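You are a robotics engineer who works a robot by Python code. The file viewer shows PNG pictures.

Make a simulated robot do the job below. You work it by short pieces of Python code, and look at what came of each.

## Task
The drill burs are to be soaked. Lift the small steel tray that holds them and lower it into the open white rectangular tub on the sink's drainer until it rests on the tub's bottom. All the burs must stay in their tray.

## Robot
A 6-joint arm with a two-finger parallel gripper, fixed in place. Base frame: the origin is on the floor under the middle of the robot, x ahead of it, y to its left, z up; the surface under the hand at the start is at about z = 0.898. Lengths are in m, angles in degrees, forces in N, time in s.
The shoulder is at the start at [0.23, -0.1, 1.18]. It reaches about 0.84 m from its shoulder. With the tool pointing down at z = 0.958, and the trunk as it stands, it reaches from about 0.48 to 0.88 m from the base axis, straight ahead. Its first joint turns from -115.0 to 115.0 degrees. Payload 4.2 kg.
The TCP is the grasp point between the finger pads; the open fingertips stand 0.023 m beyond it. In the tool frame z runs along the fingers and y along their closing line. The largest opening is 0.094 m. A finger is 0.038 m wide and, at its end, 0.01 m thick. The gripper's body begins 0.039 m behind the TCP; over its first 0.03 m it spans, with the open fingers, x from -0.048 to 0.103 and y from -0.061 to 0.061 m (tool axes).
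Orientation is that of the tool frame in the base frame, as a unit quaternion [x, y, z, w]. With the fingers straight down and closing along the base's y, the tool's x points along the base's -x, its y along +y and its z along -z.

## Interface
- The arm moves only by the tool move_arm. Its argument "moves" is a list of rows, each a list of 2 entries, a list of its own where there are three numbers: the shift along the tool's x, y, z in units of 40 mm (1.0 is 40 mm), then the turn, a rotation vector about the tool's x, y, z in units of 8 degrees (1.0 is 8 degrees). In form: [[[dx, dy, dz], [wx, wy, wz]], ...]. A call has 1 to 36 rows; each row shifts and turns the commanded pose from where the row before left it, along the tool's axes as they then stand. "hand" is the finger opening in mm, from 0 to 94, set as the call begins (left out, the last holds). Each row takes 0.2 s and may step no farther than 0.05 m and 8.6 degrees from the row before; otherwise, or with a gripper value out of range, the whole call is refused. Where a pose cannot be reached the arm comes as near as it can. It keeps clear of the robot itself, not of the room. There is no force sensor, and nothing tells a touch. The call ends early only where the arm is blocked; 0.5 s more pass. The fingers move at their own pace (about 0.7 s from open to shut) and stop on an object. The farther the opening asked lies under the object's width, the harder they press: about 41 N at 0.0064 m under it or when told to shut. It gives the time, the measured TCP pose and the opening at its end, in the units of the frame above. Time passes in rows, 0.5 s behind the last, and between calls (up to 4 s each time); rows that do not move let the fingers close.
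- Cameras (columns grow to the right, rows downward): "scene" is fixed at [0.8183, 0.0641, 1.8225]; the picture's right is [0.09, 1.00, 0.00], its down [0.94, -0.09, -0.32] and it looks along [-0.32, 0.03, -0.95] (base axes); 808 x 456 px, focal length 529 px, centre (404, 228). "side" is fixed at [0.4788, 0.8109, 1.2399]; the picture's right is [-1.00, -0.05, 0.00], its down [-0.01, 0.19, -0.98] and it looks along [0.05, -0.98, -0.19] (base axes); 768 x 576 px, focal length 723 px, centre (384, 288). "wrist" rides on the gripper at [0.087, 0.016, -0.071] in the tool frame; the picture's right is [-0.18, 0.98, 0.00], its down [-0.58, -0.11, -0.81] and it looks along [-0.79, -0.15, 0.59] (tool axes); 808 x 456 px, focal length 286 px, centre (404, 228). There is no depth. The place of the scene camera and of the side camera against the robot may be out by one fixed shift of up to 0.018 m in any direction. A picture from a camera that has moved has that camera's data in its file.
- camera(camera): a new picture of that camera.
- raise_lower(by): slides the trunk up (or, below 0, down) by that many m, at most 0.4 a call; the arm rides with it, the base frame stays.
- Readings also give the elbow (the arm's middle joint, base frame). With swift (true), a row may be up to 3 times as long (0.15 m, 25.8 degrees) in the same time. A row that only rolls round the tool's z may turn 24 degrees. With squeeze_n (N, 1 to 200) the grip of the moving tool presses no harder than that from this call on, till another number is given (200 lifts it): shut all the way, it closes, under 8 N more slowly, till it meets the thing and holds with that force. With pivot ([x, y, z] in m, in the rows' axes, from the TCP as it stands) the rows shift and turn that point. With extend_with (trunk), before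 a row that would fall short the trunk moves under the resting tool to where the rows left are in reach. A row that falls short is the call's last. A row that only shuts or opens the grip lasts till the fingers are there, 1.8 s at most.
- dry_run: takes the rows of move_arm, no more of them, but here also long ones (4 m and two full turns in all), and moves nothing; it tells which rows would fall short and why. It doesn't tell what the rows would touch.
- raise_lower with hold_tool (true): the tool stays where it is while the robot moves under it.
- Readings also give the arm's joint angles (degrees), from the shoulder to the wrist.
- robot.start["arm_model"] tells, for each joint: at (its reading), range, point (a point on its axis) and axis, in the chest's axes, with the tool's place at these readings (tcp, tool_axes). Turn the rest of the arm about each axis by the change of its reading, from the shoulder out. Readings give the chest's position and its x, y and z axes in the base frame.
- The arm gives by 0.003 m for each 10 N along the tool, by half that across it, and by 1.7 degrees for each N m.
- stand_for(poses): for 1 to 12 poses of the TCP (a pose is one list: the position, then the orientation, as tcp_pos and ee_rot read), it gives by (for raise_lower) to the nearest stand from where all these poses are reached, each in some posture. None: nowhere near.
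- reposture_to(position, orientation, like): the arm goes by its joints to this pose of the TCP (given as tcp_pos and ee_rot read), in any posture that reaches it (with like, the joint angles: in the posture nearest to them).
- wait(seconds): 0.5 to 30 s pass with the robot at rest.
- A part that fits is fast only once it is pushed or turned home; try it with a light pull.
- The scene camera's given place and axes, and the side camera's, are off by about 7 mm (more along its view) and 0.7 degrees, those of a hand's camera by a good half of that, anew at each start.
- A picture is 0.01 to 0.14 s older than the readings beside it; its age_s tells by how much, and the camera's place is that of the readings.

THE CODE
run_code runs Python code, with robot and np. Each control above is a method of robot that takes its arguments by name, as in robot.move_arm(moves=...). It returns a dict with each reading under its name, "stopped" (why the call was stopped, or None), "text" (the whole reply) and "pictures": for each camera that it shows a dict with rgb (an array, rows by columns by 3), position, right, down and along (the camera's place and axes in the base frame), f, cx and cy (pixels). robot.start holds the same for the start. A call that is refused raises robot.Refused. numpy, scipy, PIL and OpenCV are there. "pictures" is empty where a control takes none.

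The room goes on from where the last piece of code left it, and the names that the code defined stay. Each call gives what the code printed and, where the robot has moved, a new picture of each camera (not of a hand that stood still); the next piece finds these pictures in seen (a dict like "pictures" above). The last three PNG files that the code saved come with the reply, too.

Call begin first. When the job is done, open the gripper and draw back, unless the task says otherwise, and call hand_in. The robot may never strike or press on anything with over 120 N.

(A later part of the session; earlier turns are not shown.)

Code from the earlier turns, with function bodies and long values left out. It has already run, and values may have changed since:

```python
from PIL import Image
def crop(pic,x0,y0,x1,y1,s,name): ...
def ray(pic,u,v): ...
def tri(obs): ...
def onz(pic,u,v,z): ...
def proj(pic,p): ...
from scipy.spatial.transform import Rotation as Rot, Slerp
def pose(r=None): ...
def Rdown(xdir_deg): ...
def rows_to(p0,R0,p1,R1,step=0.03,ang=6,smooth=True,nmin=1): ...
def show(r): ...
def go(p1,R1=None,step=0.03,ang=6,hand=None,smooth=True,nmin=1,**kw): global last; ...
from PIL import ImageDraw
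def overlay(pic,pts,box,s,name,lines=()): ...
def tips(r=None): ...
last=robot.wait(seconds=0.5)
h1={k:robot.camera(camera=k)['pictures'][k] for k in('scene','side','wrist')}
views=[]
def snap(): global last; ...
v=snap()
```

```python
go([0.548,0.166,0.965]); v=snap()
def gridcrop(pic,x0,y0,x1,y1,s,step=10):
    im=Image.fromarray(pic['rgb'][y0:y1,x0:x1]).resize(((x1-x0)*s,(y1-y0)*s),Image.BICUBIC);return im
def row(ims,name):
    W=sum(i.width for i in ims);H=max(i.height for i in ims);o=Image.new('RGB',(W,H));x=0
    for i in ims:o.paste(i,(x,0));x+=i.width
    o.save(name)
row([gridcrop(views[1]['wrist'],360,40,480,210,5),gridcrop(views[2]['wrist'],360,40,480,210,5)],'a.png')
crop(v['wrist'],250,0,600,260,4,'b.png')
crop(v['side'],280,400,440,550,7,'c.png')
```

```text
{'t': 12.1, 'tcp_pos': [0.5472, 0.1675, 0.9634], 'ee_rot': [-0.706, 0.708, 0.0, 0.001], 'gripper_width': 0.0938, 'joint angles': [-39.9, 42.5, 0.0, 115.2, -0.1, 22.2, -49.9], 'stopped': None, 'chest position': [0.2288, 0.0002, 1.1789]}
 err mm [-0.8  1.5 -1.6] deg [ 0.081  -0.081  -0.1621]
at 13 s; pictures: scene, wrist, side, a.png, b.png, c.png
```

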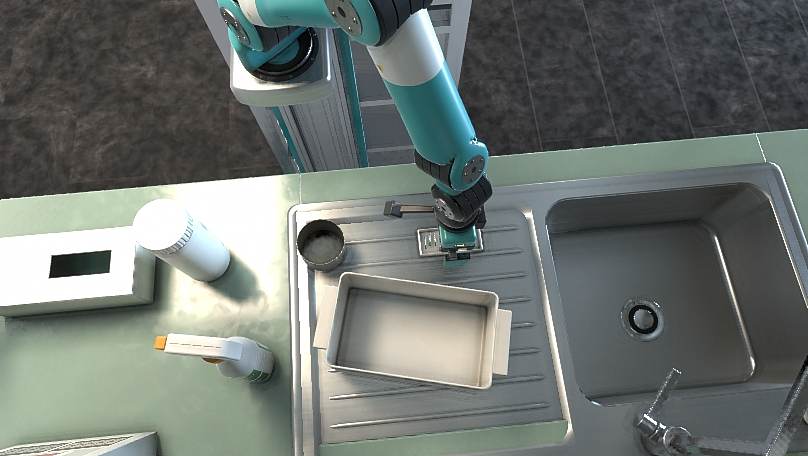

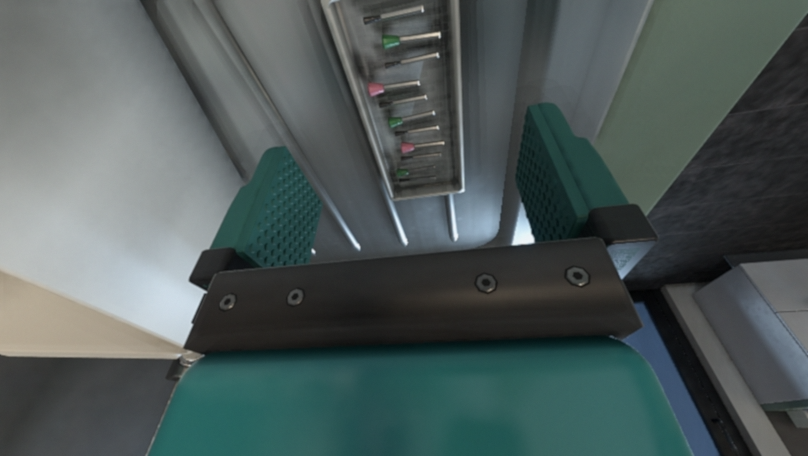

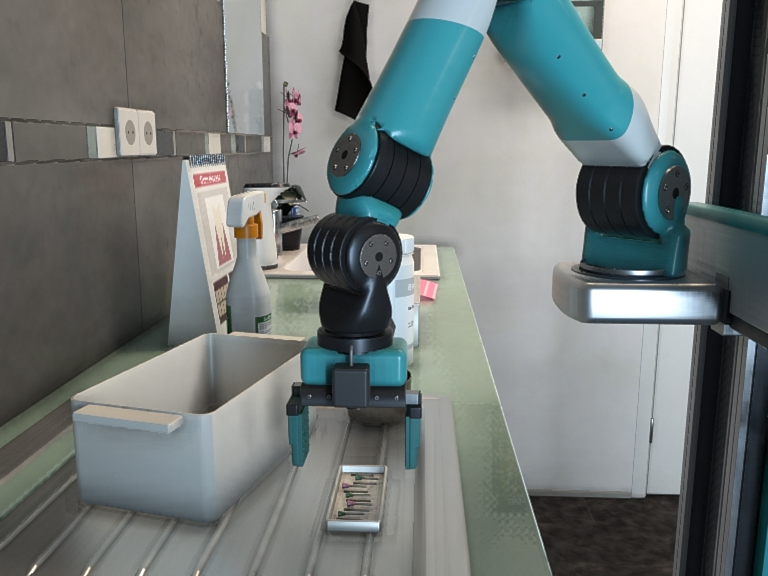

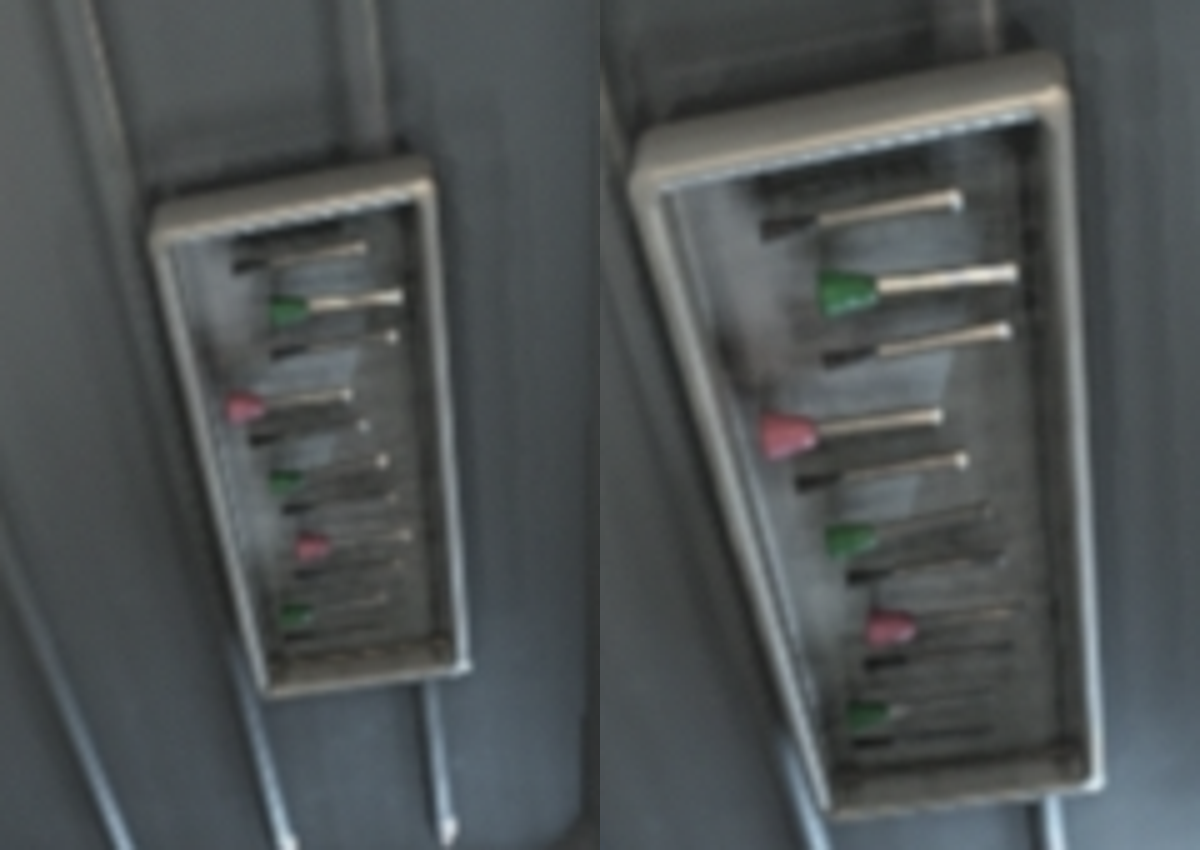

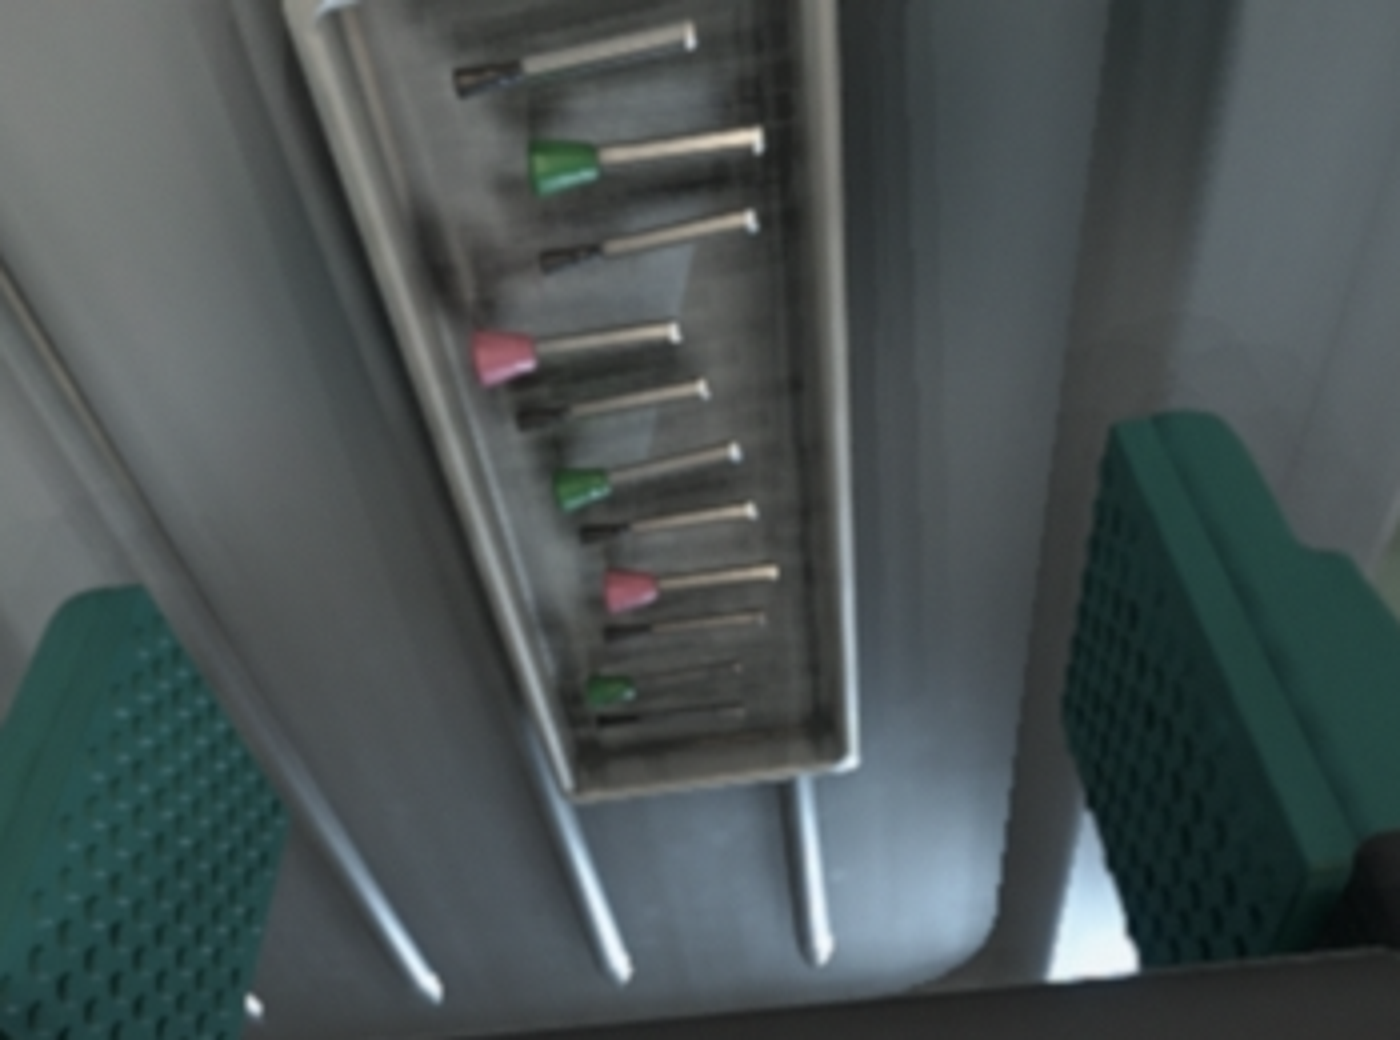

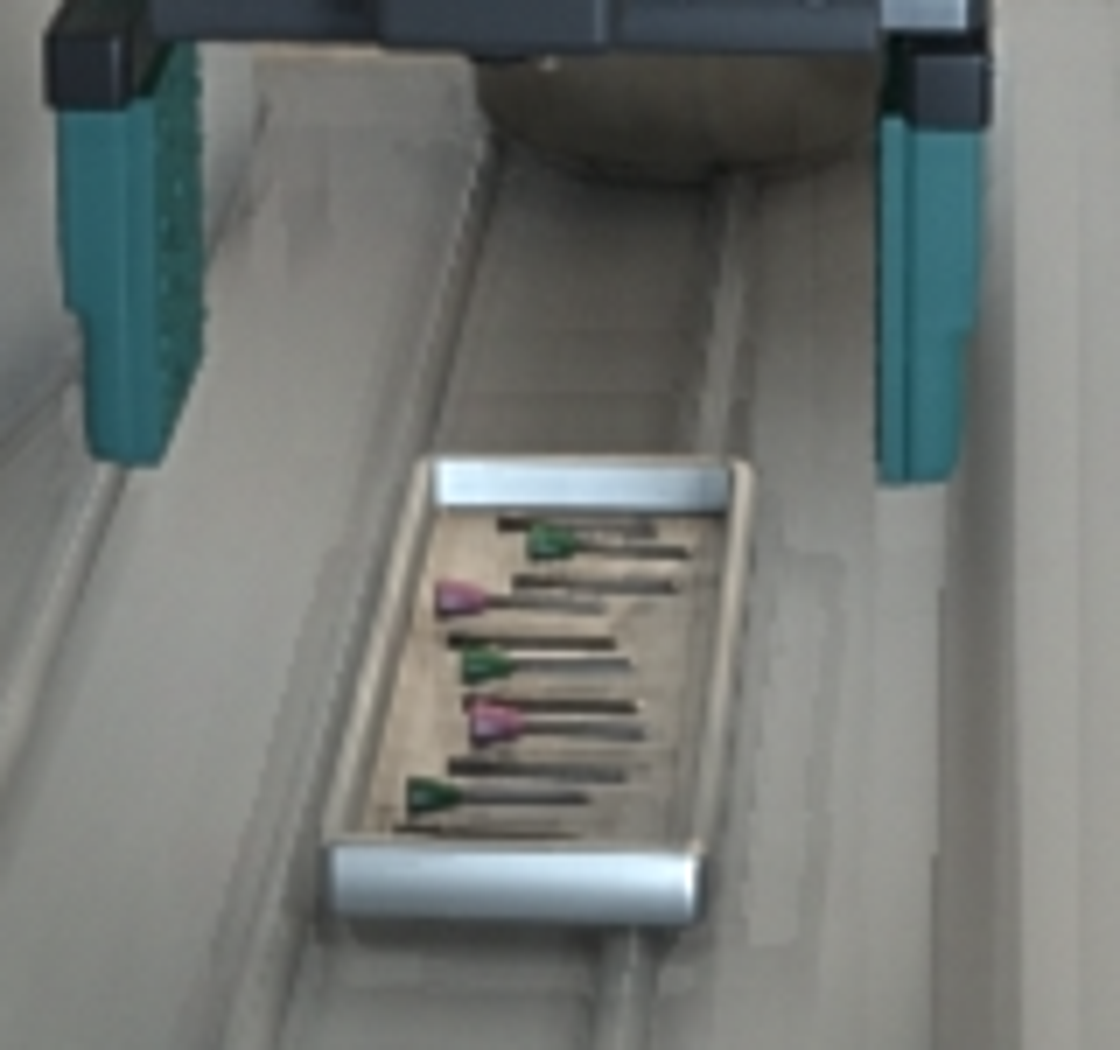

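```python
from scipy.optimize import least_squares
obs=[]
def add(cam,vi,d):
    for k,uv in d.items(): obs.append((cam,vi,k,np.array(uv,float)))
add('wrist',0,dict(C=(387.3,92),B=(438.7,82.7),p2=(397,41.3),g2=(388.3,19),g3=(393.7,65.3)))
add('wrist',1,dict(D=(389.8,87.6),A=(447.4,76.6),B=(454,174),C=(413.2,179.6),p1=(408.6,121.4),p2=(422.4,149.2),g1=(417.6,102),g2=(417,136.4),g3=(419,162.4)))
add('wrist',2,dict(D=(366,76),A=(454,58.4),B=(461,197.4),C=(405.6,203.6),p1=(397.4,127.2),p2=(418,165.6),g1=(409.2,98.2),g2=(410,148),g3=(413.2,182.8)))
add('wrist',3,dict(B=(465,192),C=(392.5,201.3),p1=(375.8,89.3),p2=(407.5,147.8),g1=(390.8,41.3),g2=(395,122),g3=(402.5,172.3)))
add('side',3,dict(D=(340,465),A=(387.6,465.4),B=(380.7,521.9),C=(326.4,520.4),p1=(345.4,485.6),p2=(350.6,503.1),g1=(358.6,477.4),g2=(349.1,495),g3=(341.6,513.6)))
add('scene',0,dict(A=(417.2,229.7),B=(479.5,224),C=(483,249),D=(420.3,255.3),p1=(440.5,248.7),p2=(459.5,242.3),g1=(430,243.8),g2=(450.6,244.8),g3=(470.3,245)))
w=0.0469
tool_obs=[('side',3,(-.019,-w,.023),(302.9,466.6)),('side',3,(-.019,w,.023),(405.7,469.3)),('side',0,(-.019,-w,.023),(307.5,324.2)),('side',0,(-.019,w,.023),(415.8,325.8)),
('scene',0,(.019,-w-.01,.023),(451.7,238.6)),('scene',0,(-.019,-w-.01,.023),(477.1,236.4)),
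('wrist',0,(.019,-w,.023),(286,146.7)),('wrist',0,(-.019,-w,.023),(322.7,203.3)),('wrist',0,(.019,w,.023),(527.7,106.7)),('wrist',0,(-.019,w,.023),(515,178.3))]
cams=['scene','side','wrist']
def corr(pic,c):
    M=np.c_[pic['right'],pic['down'],pic['along']]
    M2=M@Rot.from_rotvec(c[3:]).as_matrix()
    q=dict(pic); q['position']=np.array(pic['position'])+M@c[:3]; q['right'],q['down'],q['along']=M2.T
    return q
def solve():
    global CC,PT
    names=sorted({o[2] for o in obs})
    x0=np.r_[np.zeros(18),np.concatenate([tri([(views[vi][c],*uv) for c,vi,k,uv in obs if k==n])[0] for n in names])]
    def res(x):
        C={c:x[6*i:6*i+6] for i,c in enumerate(cams)};X={n:x[18+3*i:21+3*i] for i,n in enumerate(names)};r=[]
        for c,vi,k,uv in obs: r+=list((proj(corr(views[vi][c],C[c]),X[k])-uv)/0.7)
        for c,vi,t,uv in tool_obs:
            p,R=pose(views[vi]['r']); r+=list((proj(corr(views[vi][c],C[c]),p+R.apply(t))-uv)/(2.0 if c=='wrist' else 0.8))
        for c in cams:
            s=(0.003,0.006) if c=='wrist' else (0.012,0.010)
            r+=list(C[c][:3]/s[0])+list(C[c][3:]/s[1])
        return np.array(r)
    s=least_squares(res,x0,loss='soft_l1')
    CC={c:s.x[6*i:6*i+6] for i,c in enumerate(cams)};PT={n:s.x[18+3*i:21+3*i] for i,n in enumerate(names)}
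    print('rms',np.sqrt(np.mean(s.fun**2)),'max',np.abs(s.fun).max())
    for c in cams: print(c,CC[c][:3],np.degrees(CC[c][3:]))
    for n in names: print(n,PT[n])
    return s
s=solve()
print(s.fun[2*len(obs):2*len(obs)+20].reshape(-1,2))
```

```text
rms 0.674004962378088 max 2.400527571704012
scene [-0.0031  0.008  -0.0015] [ 0.2948 -0.2178  0.2083]
side [-0.0075  0.0044  0.0106] [-0.357  -0.0379  0.0541]
wrist [-0.      0.002  -0.0003] [-0.3481 -0.5703  0.1277]
A [0.5205 0.1087 0.907 ]
B [0.5207 0.2227 0.9073]
C [0.5691 0.2223 0.9072]
D [0.57   0.1088 0.9064]
g1 [0.5482 0.1288 0.9027]
g2 [0.5548 0.1662 0.9028]
g3 [0.5582 0.2017 0.9028]
p1 [0.5599 0.1472 0.9029]
p2 [0.5514 0.1831 0.9036]
[[ 0.9128 -0.3085]
 [-0.3449 -0.4627]
 [ 1.1291 -0.0453]
 [-1.3613 -0.1337]
 [-0.0226  0.3365]
 [ 0.1371  0.2552]
 [ 2.0102 -0.5362]
 [ 2.1221  0.4283]
 [-1.3996 -0.5271]
 [-0.7969  0.618 ]]
at 13 s; pictures: none, as the robot has not moved
```

```python
Sc=corr(views[0]['scene'],CC['scene']);Dc=corr(views[0]['side'],CC['side'])
def ony(pic,u,v,y):
    o,d=ray(pic,u,v);return o+d*(y-o[1])/d[1]
print('tray bottom',ony(Dc,352,531.7,0.2225),ony(Dc,352,521.2,0.2225))
for a,b in [((342,273),(315,342)),((497,293),(213,416)),((490,387),(72,398)),((327,365),(208,333))]:
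    print(tri([(Sc,*a),(Dc,*b)]))
go([0.548,0.166,1.12])
go([0.70,0.03,1.14],Rdown(-102)); v=snap(); crop(v['wrist'],0,0,808,300,2,'a.png')
go([0.71,0.08,1.06]); v=snap(); crop(v['wrist'],0,0,808,300,2,'b.png')
crop(views[3]['scene'],310,260,520,400,7,'c.png')
```

```text
tray bottom [0.5463 0.2225 0.8973] [0.5462 0.2225 0.9074]
(array([ 0.6135, -0.0232,  1.0005]), [0.0001, 0.0001])
(array([0.6678, 0.2176, 1.0005]), [0.0009, 0.0009])
(array([0.8079, 0.1859, 1.003 ]), [0.0003, 0.0003])
(array([ 0.7528, -0.0538,  1.0013]), [0.0012, 0.0012])
{'t': 14.9, 'tcp_pos': [0.5477, 0.1665, 1.1189], 'ee_rot': [-0.706, 0.708, 0.001, 0.002], 'gripper_width': 0.0938, 'joint angles': [-39.8, 22.7, 0.0, 111.9, -0.2, 45.2, -50.0], 'stopped': None, 'chest position': [0.2288, 0.0003, 1.1789]}
 err mm [-0.3  0.5 -1.1] deg [ 0.2431 -0.081  -0.1621]
{'t': 17.6, 'tcp_pos': [0.6986, 0.0297, 1.1399], 'ee_rot': [-0.63, 0.777, 0.0, 0.004], 'gripper_width': 0.0938, 'joint angles': [-15.4, 30.6, 0.0, 94.1, -0.3, 55.1, -62.4], 'stopped': None, 'chest position': [0.2288, 0.0003, 1.1789]}
 err mm [-1.4 -0.3 -0.1] deg [ 0.2884 -0.3561  0.071 ]
{'t': 19.5, 'tcp_pos': [0.7088, 0.0795, 1.0592], 'ee_rot': [-0.63, 0.776, 0.0, 0.0], 'gripper_width': 0.0938, 'joint angles': [-20.5, 41.3, 0.0, 91.3, 0.0, 47.4, -57.4], 'stopped': None, 'chest position': [0.2287, 0.0002, 1.179]}
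 err mm [-1.2 -0.5 -0.8] deg [0.     0.     0.1432]
at 20 s; pictures: scene, wrist, side, a.png, b.png, c.png
```

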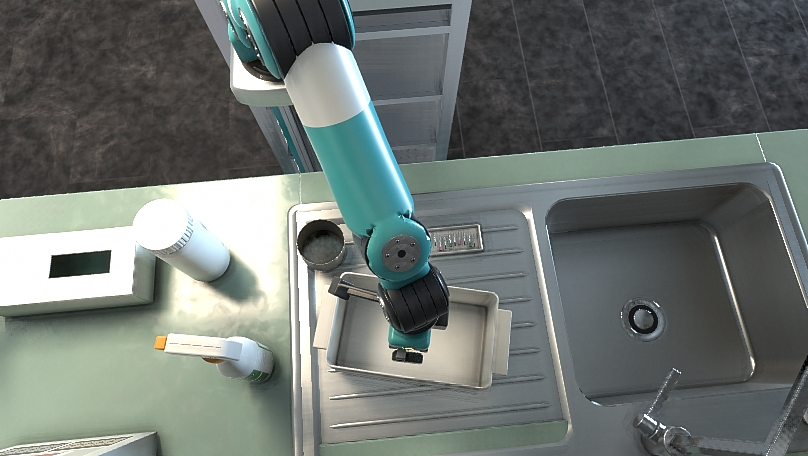

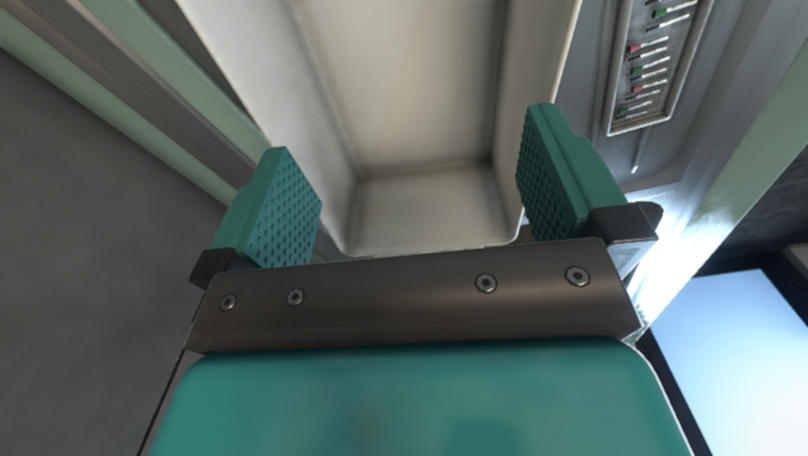

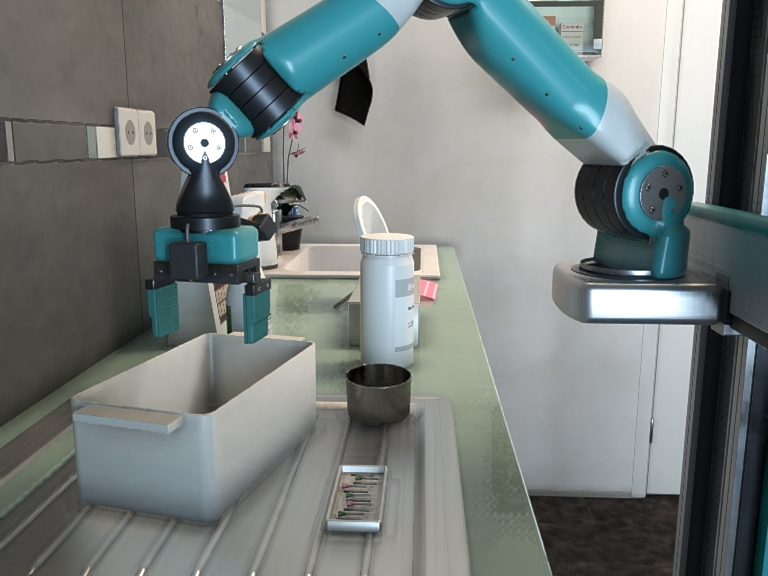

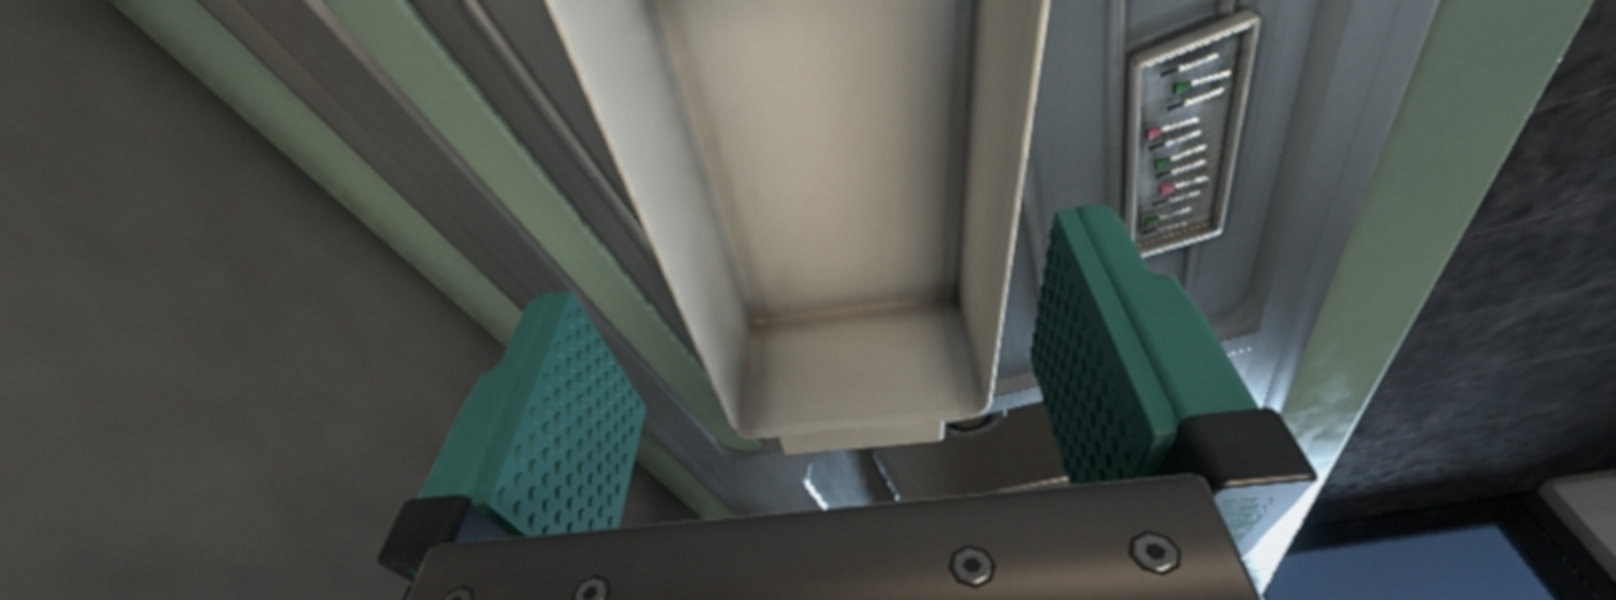

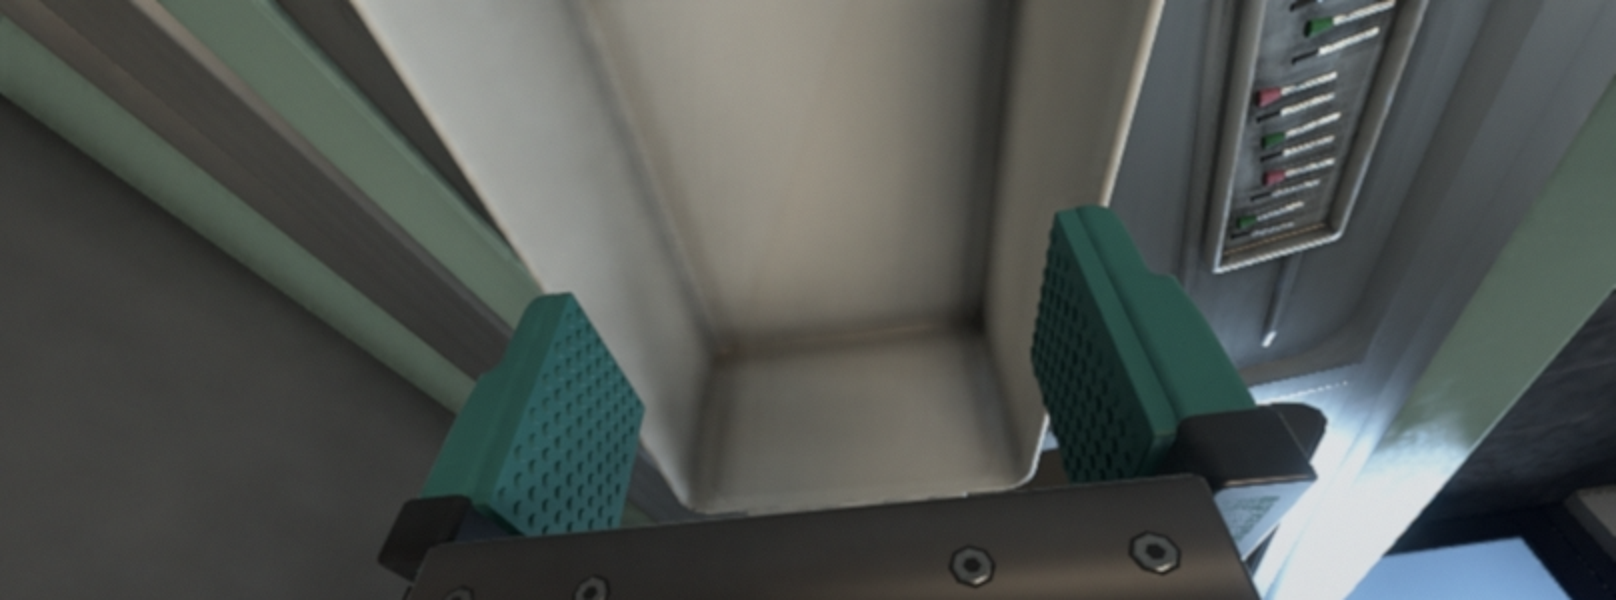

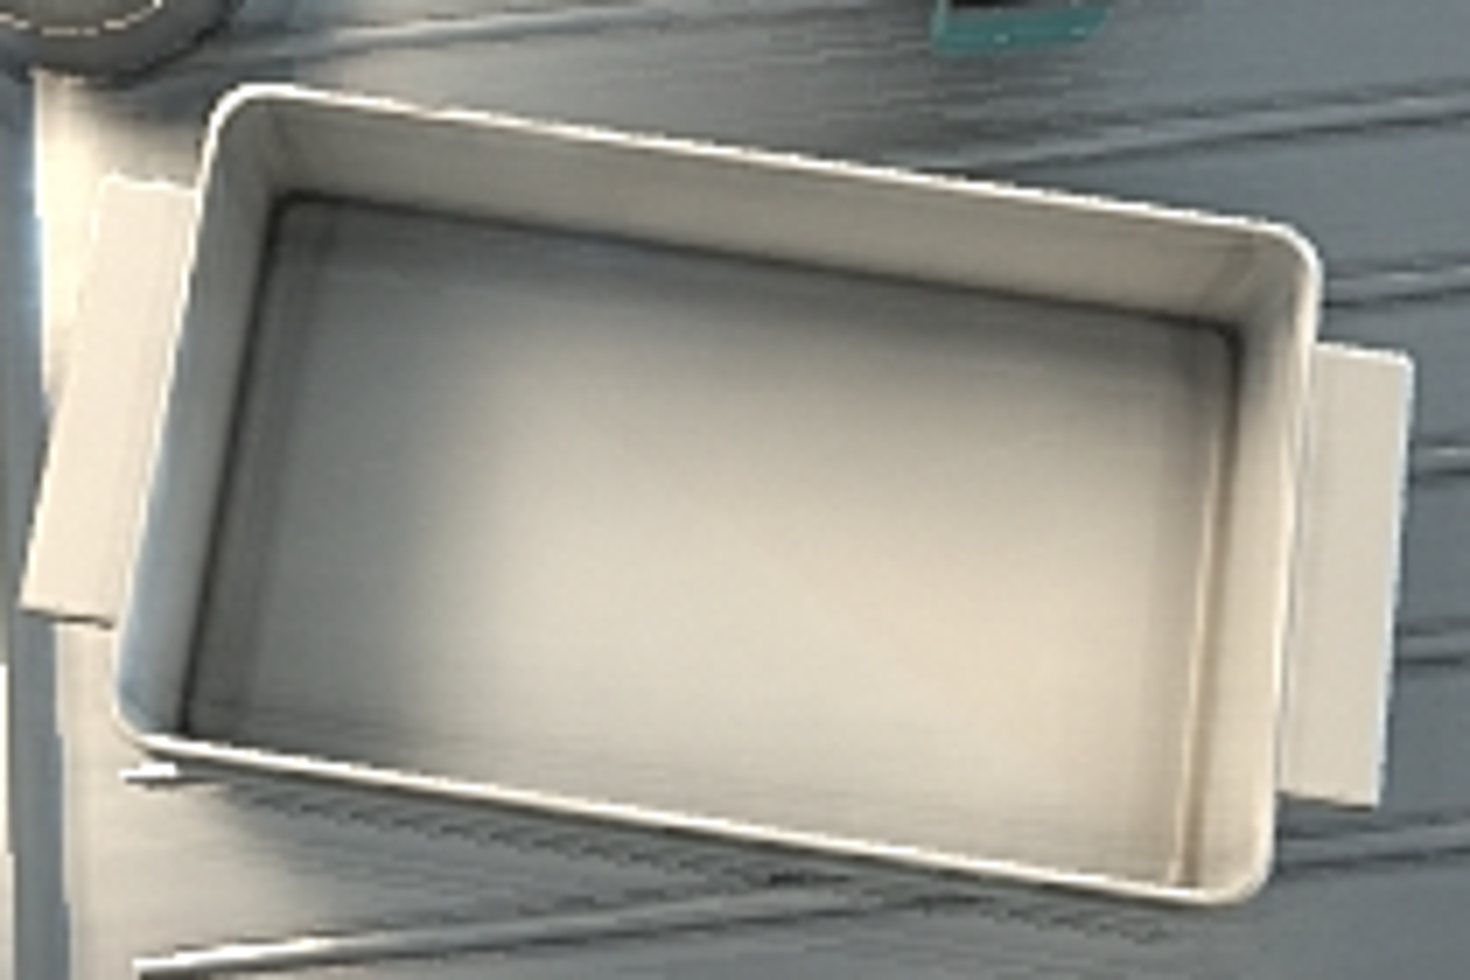

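```python
W=lambda i:corr(views[i]['wrist'],CC['wrist'])
print(tri([(Sc,486.9,307.1),(W(4),479,151.5),(W(5),491,160)]))
print(tri([(W(4),375,163),(W(5),358,178),(W(1),139,93),(W(2),212,179)][:3]))
tc=np.array([0.7105,0.0816,0]);a=np.radians(12.8);tl=np.array([np.sin(a),np.cos(a),0]);tw=np.array([np.cos(a),-np.sin(a),0])
def rect(c,l,w,hl,hw,z): return [np.r_[c[:2],z]+l*hl*i+w*hw*j for i,j in[(1,1),(1,-1),(-1,-1),(-1,1),(1,1)]]
def dense(L,n=20): return [L[i]+(L[i+1]-L[i])*t for i in range(len(L)-1) for t in np.linspace(0,1,n)]
Ls=[rect(tc,tl,tw,0.126,0.074,1.001),rect(tc,tl,tw,0.123,0.071,0.901)]
overlay(Sc,[],(310,260,520,400),7,'a.png',Ls)
overlay(W(4),[],(200,0,650,260),3,'b.png',Ls)
overlay(Dc,[],(50,310,430,560),4,'c.png',[Ls[0],rect(tc,tl,tw,0.126,0.074,0.897)])
```

```text
(array([0.6731, 0.2153, 0.9043]), [0.0002, 0.002, 0.0021])
(array([0.7346, 0.071 , 1.0119]), [0.0291, 0.0191, 0.0472])
at 20 s; pictures: a.png, b.png, c.png
```

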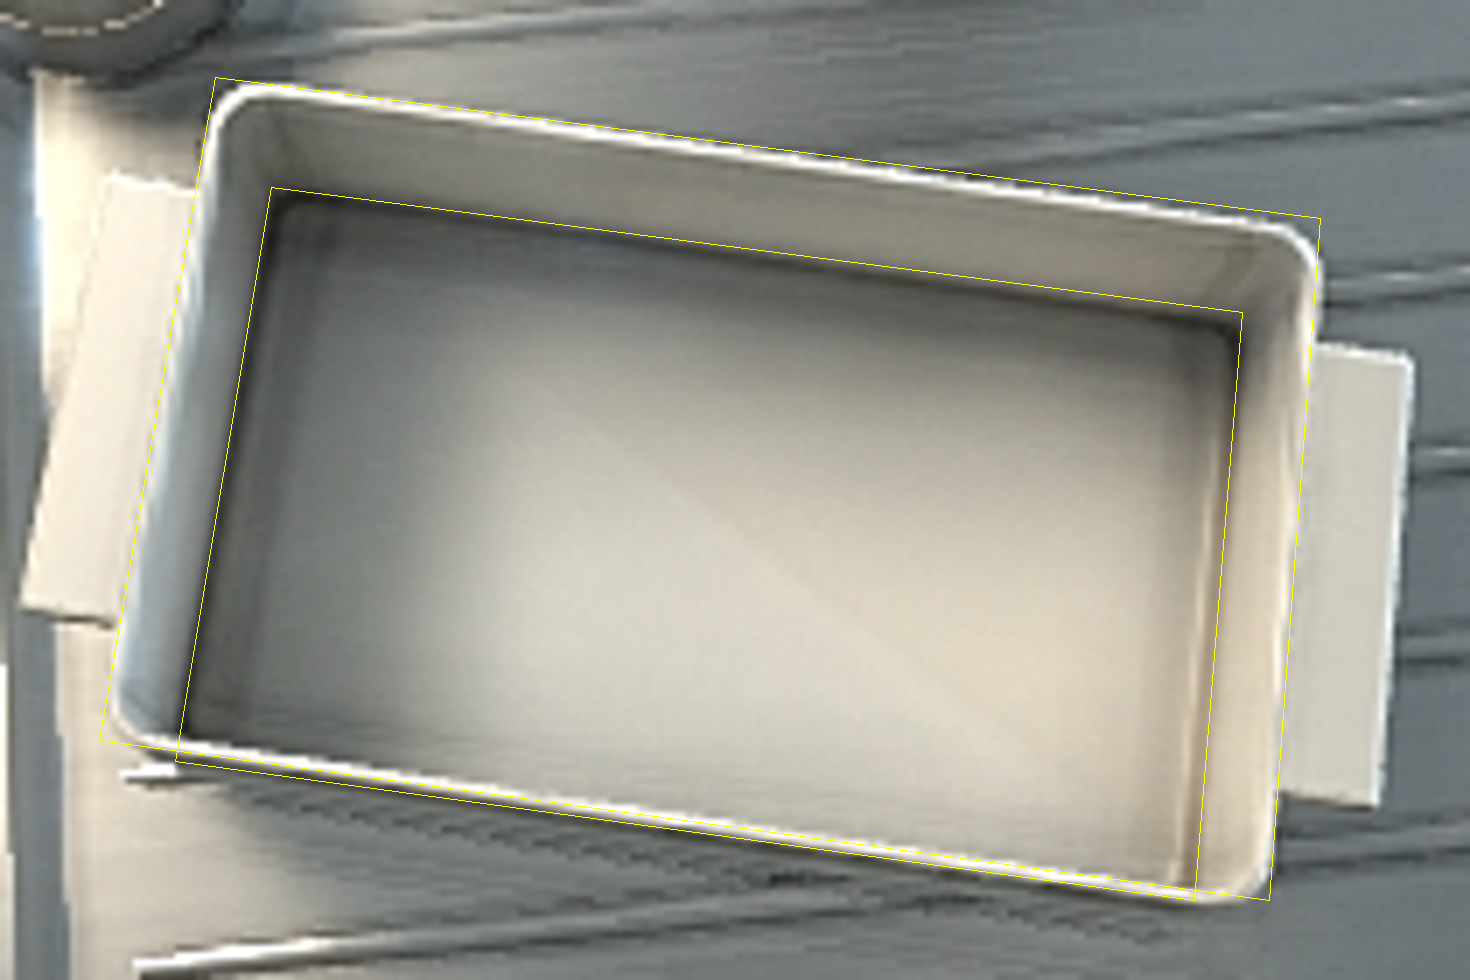

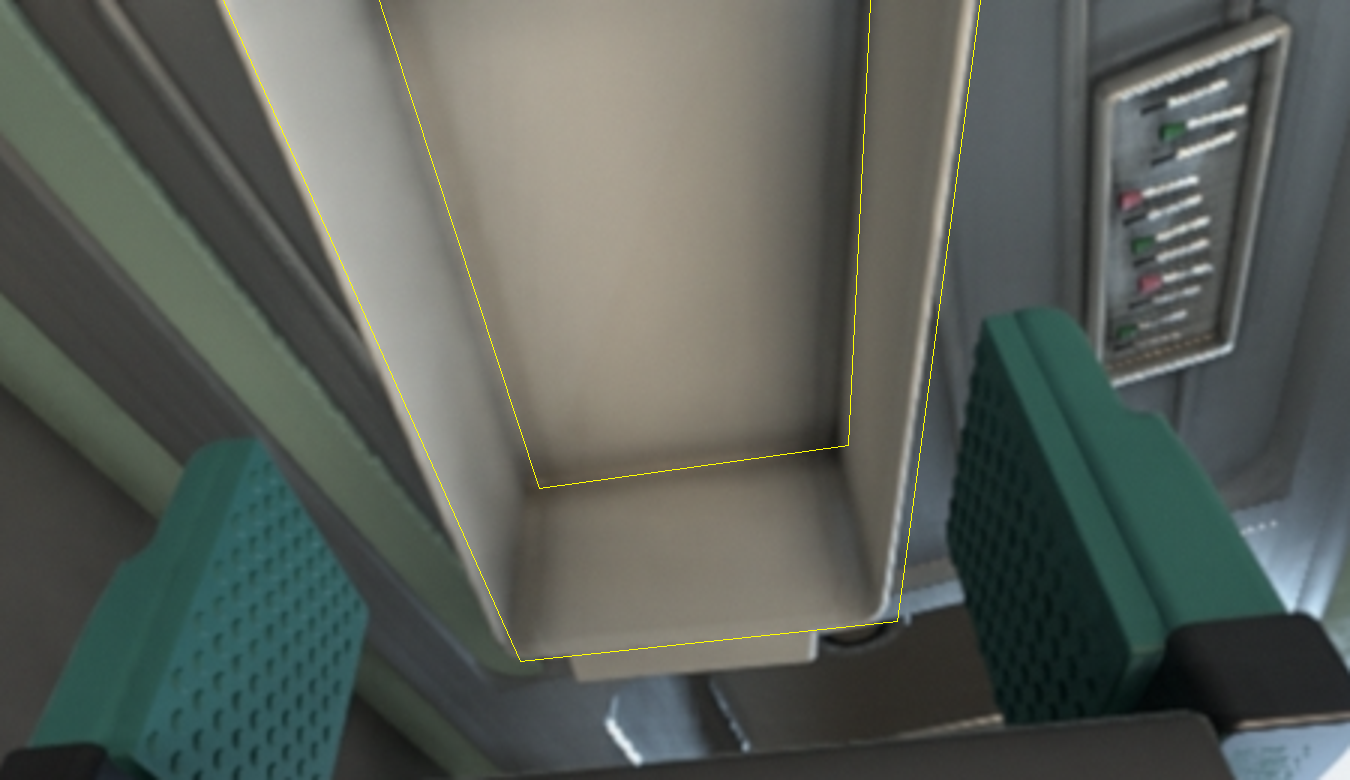

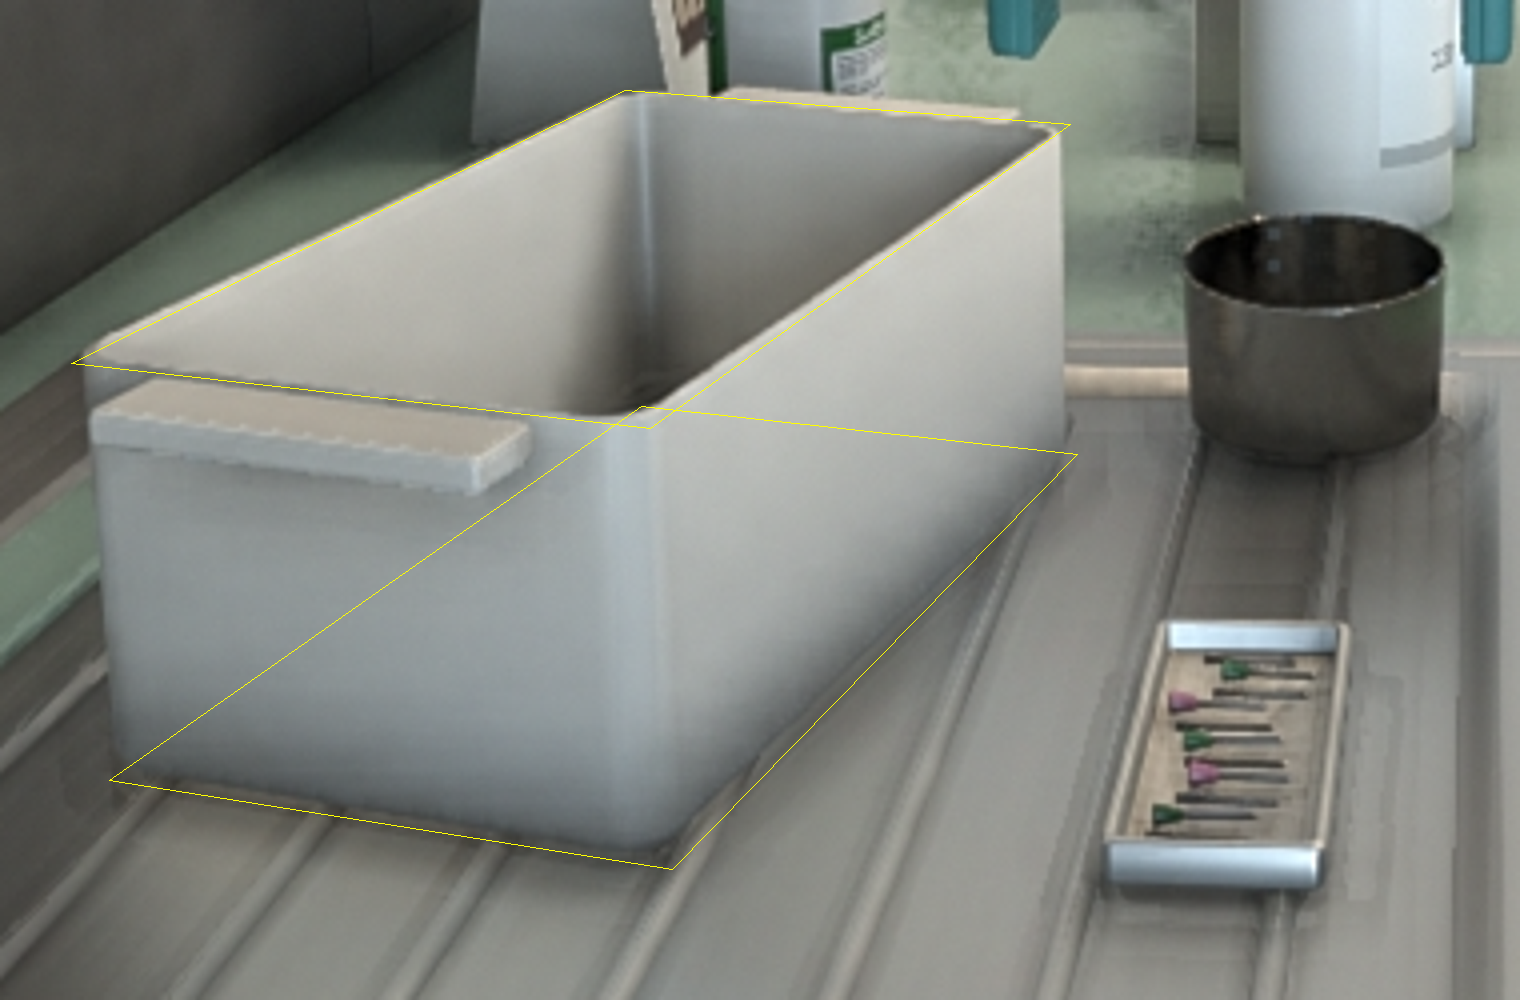

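```python
go([0.70,0.09,1.10])
go([0.5455,0.1656,1.10],Rdown(-90))
go([0.5455,0.1656,0.94],hand=70,step=0.025)
v=snap();show(last)
crop(v['side'],280,400,440,550,7,'a.png');crop(v['wrist'],200,0,650,280,3,'b.png')
```

```text
{'t': 20.9, 'tcp_pos': [0.6981, 0.0904, 1.0994], 'ee_rot': [-0.63, 0.776, 0.0, 0.001], 'gripper_width': 0.0938, 'joint angles': [-22.0, 36.7, 0.0, 91.4, 0.0, 51.8, -56.0], 'stopped': None, 'chest position': [0.2289, 0.0003, 1.1789]}
 err mm [-1.9  0.4 -0.6] deg [ 0.0721 -0.0891  0.1432]
{'t': 23.1, 'tcp_pos': [0.5449, 0.165, 1.1002], 'ee_rot': [0.707, -0.707, 0.0, 0.001], 'gripper_width': 0.0938, 'joint angles': [-40.2, 24.5, 0.0, 113.6, 0.0, 42.0, -49.8], 'stopped': None, 'chest position': [0.2288, 0.0003, 1.1789]}
 err mm [-0.6 -0.6  0.2] deg [-0.081  0.081  0.   ]
{'t': 25.4, 'tcp_pos': [0.5451, 0.1664, 0.9397], 'ee_rot': [0.707, -0.707, 0.0, 0.001], 'gripper_width': 0.0701, 'joint angles': [-40.1, 45.8, 0.0, 115.0, 0.0, 19.3, -50.0], 'stopped': None, 'chest position': [0.2289, 0.0003, 1.1789]}
 err mm [-0.4  0.8 -0.3] deg [-0.081  0.081  0.   ]
{'t': 25.9, 'tcp_pos': [0.5446, 0.1663, 0.9402], 'ee_rot': [0.707, -0.707, 0.0, 0.001], 'gripper_width': 0.0701, 'joint angles': [-40.1, 45.7, 0.0, 115.1, 0.0, 19.2, -49.9], 'stopped': None, 'chest position': [0.2288, 0.0003, 1.1789]}
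at 26 s; pictures: scene, wrist, side, a.png, b.png
```

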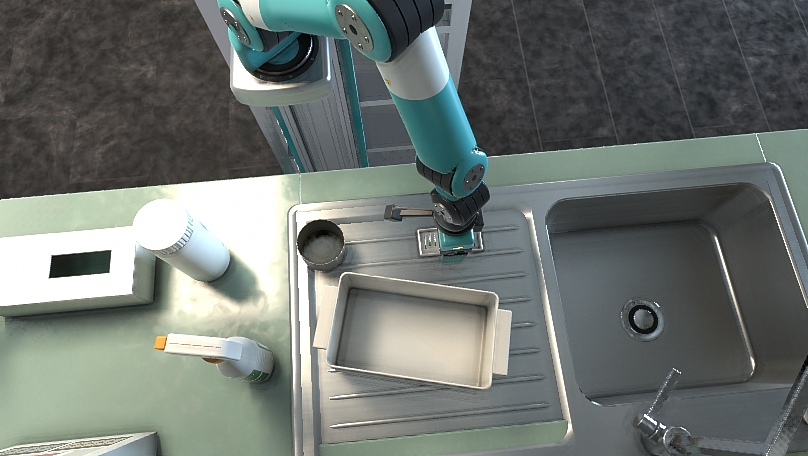

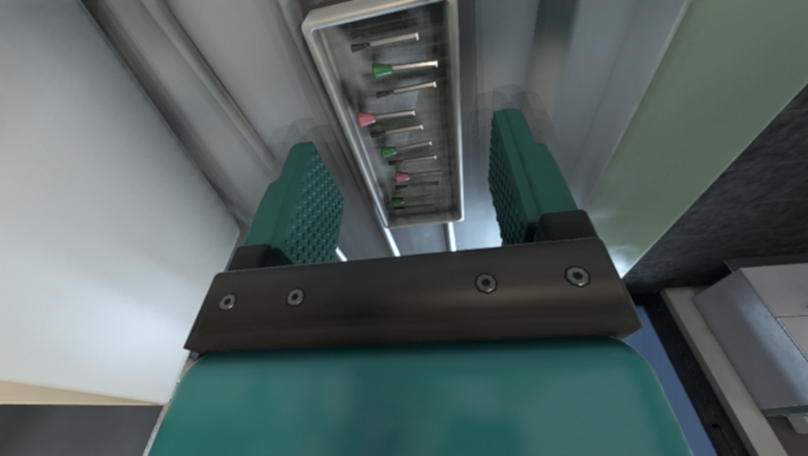

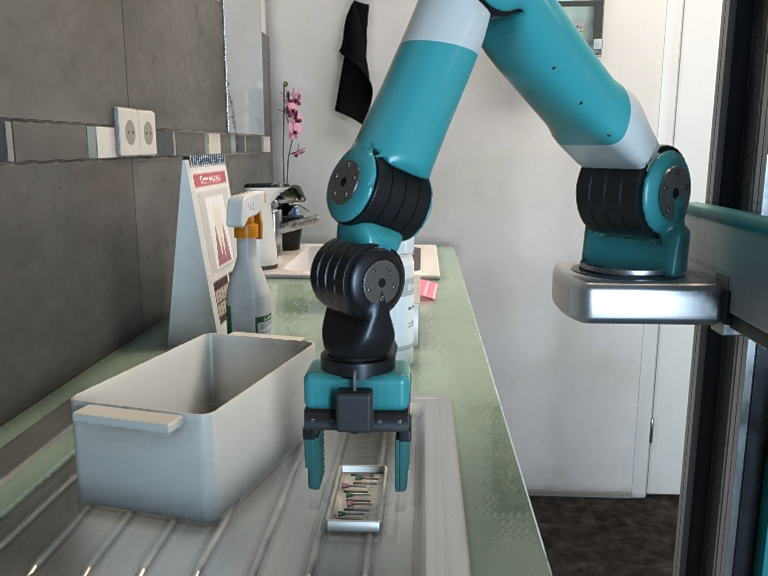

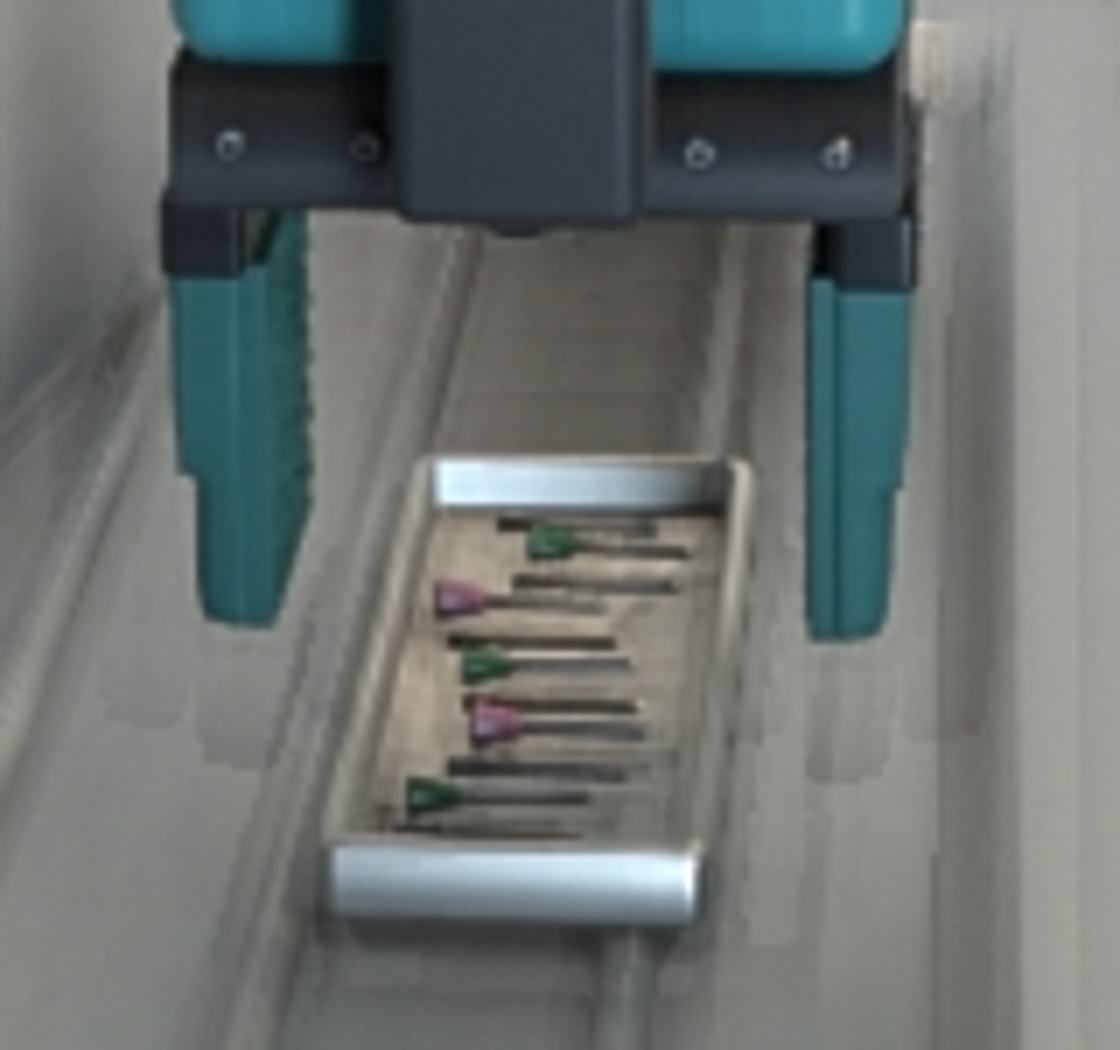

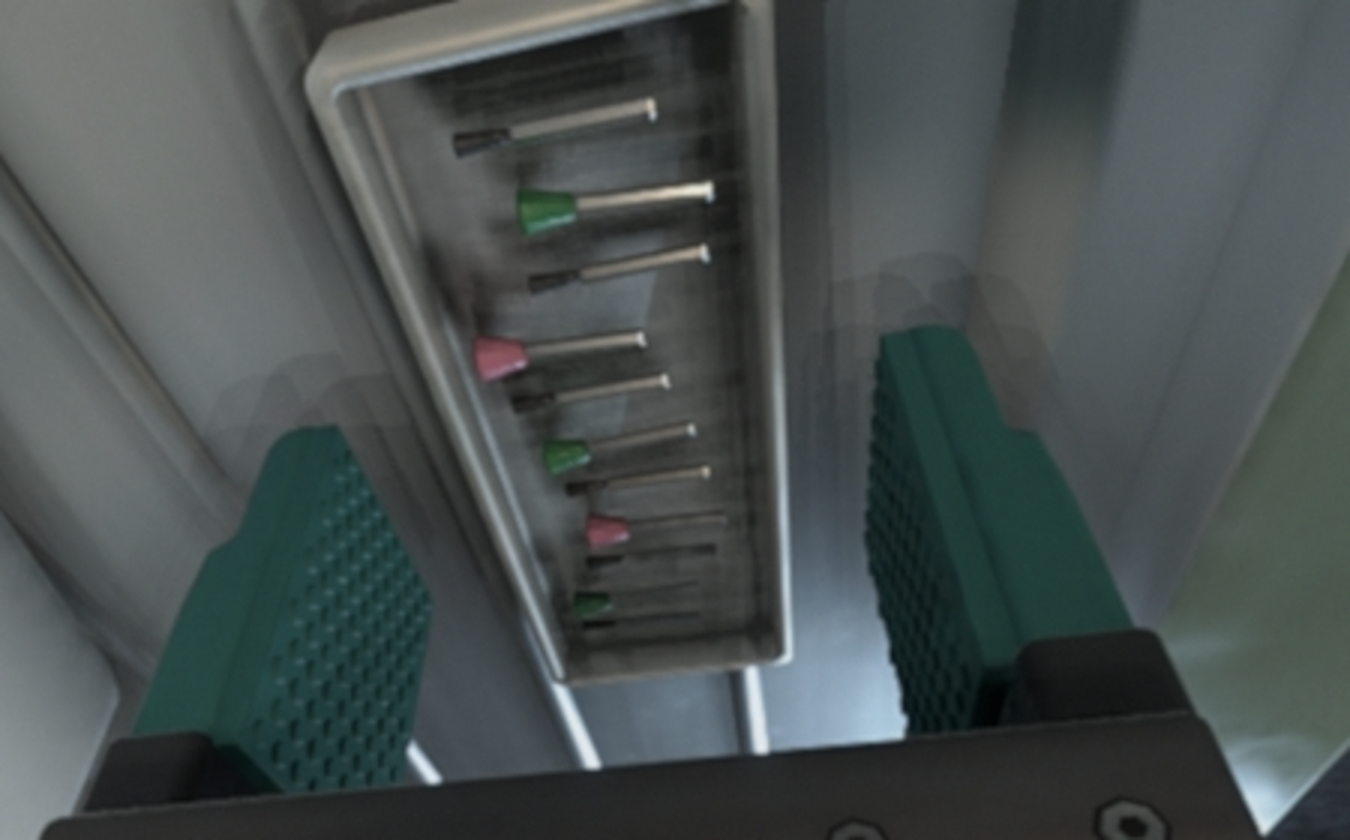

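```python
go([0.5458,0.1652,0.9228],step=0.006,hand=64)
v=snap();show(last)
crop(v['side'],280,400,440,550,7,'a.png');crop(v['wrist'],200,0,650,280,3,'b.png')
```

```text
{'t': 27.2, 'tcp_pos': [0.5445, 0.1653, 0.9228], 'ee_rot': [0.707, -0.707, 0.0, 0.001], 'gripper_width': 0.064, 'joint angles': [-40.0, 48.3, 0.0, 114.7, 0.0, 17.1, -50.1], 'stopped': None, 'chest position': [0.2288, 0.0003, 1.1789]}
 err mm [-1.3  0.1  0. ] deg [-0.081  0.081  0.   ]
{'t': 27.7, 'tcp_pos': [0.5445, 0.1654, 0.923], 'ee_rot': [0.707, -0.707, 0.0, 0.001], 'gripper_width': 0.064, 'joint angles': [-40.0, 48.3, 0.0, 114.7, 0.0, 17.1, -50.1], 'stopped': None, 'chest position': [0.2288, 0.0003, 1.1789]}
at 28 s; pictures: scene, wrist, side, a.png, b.png
```

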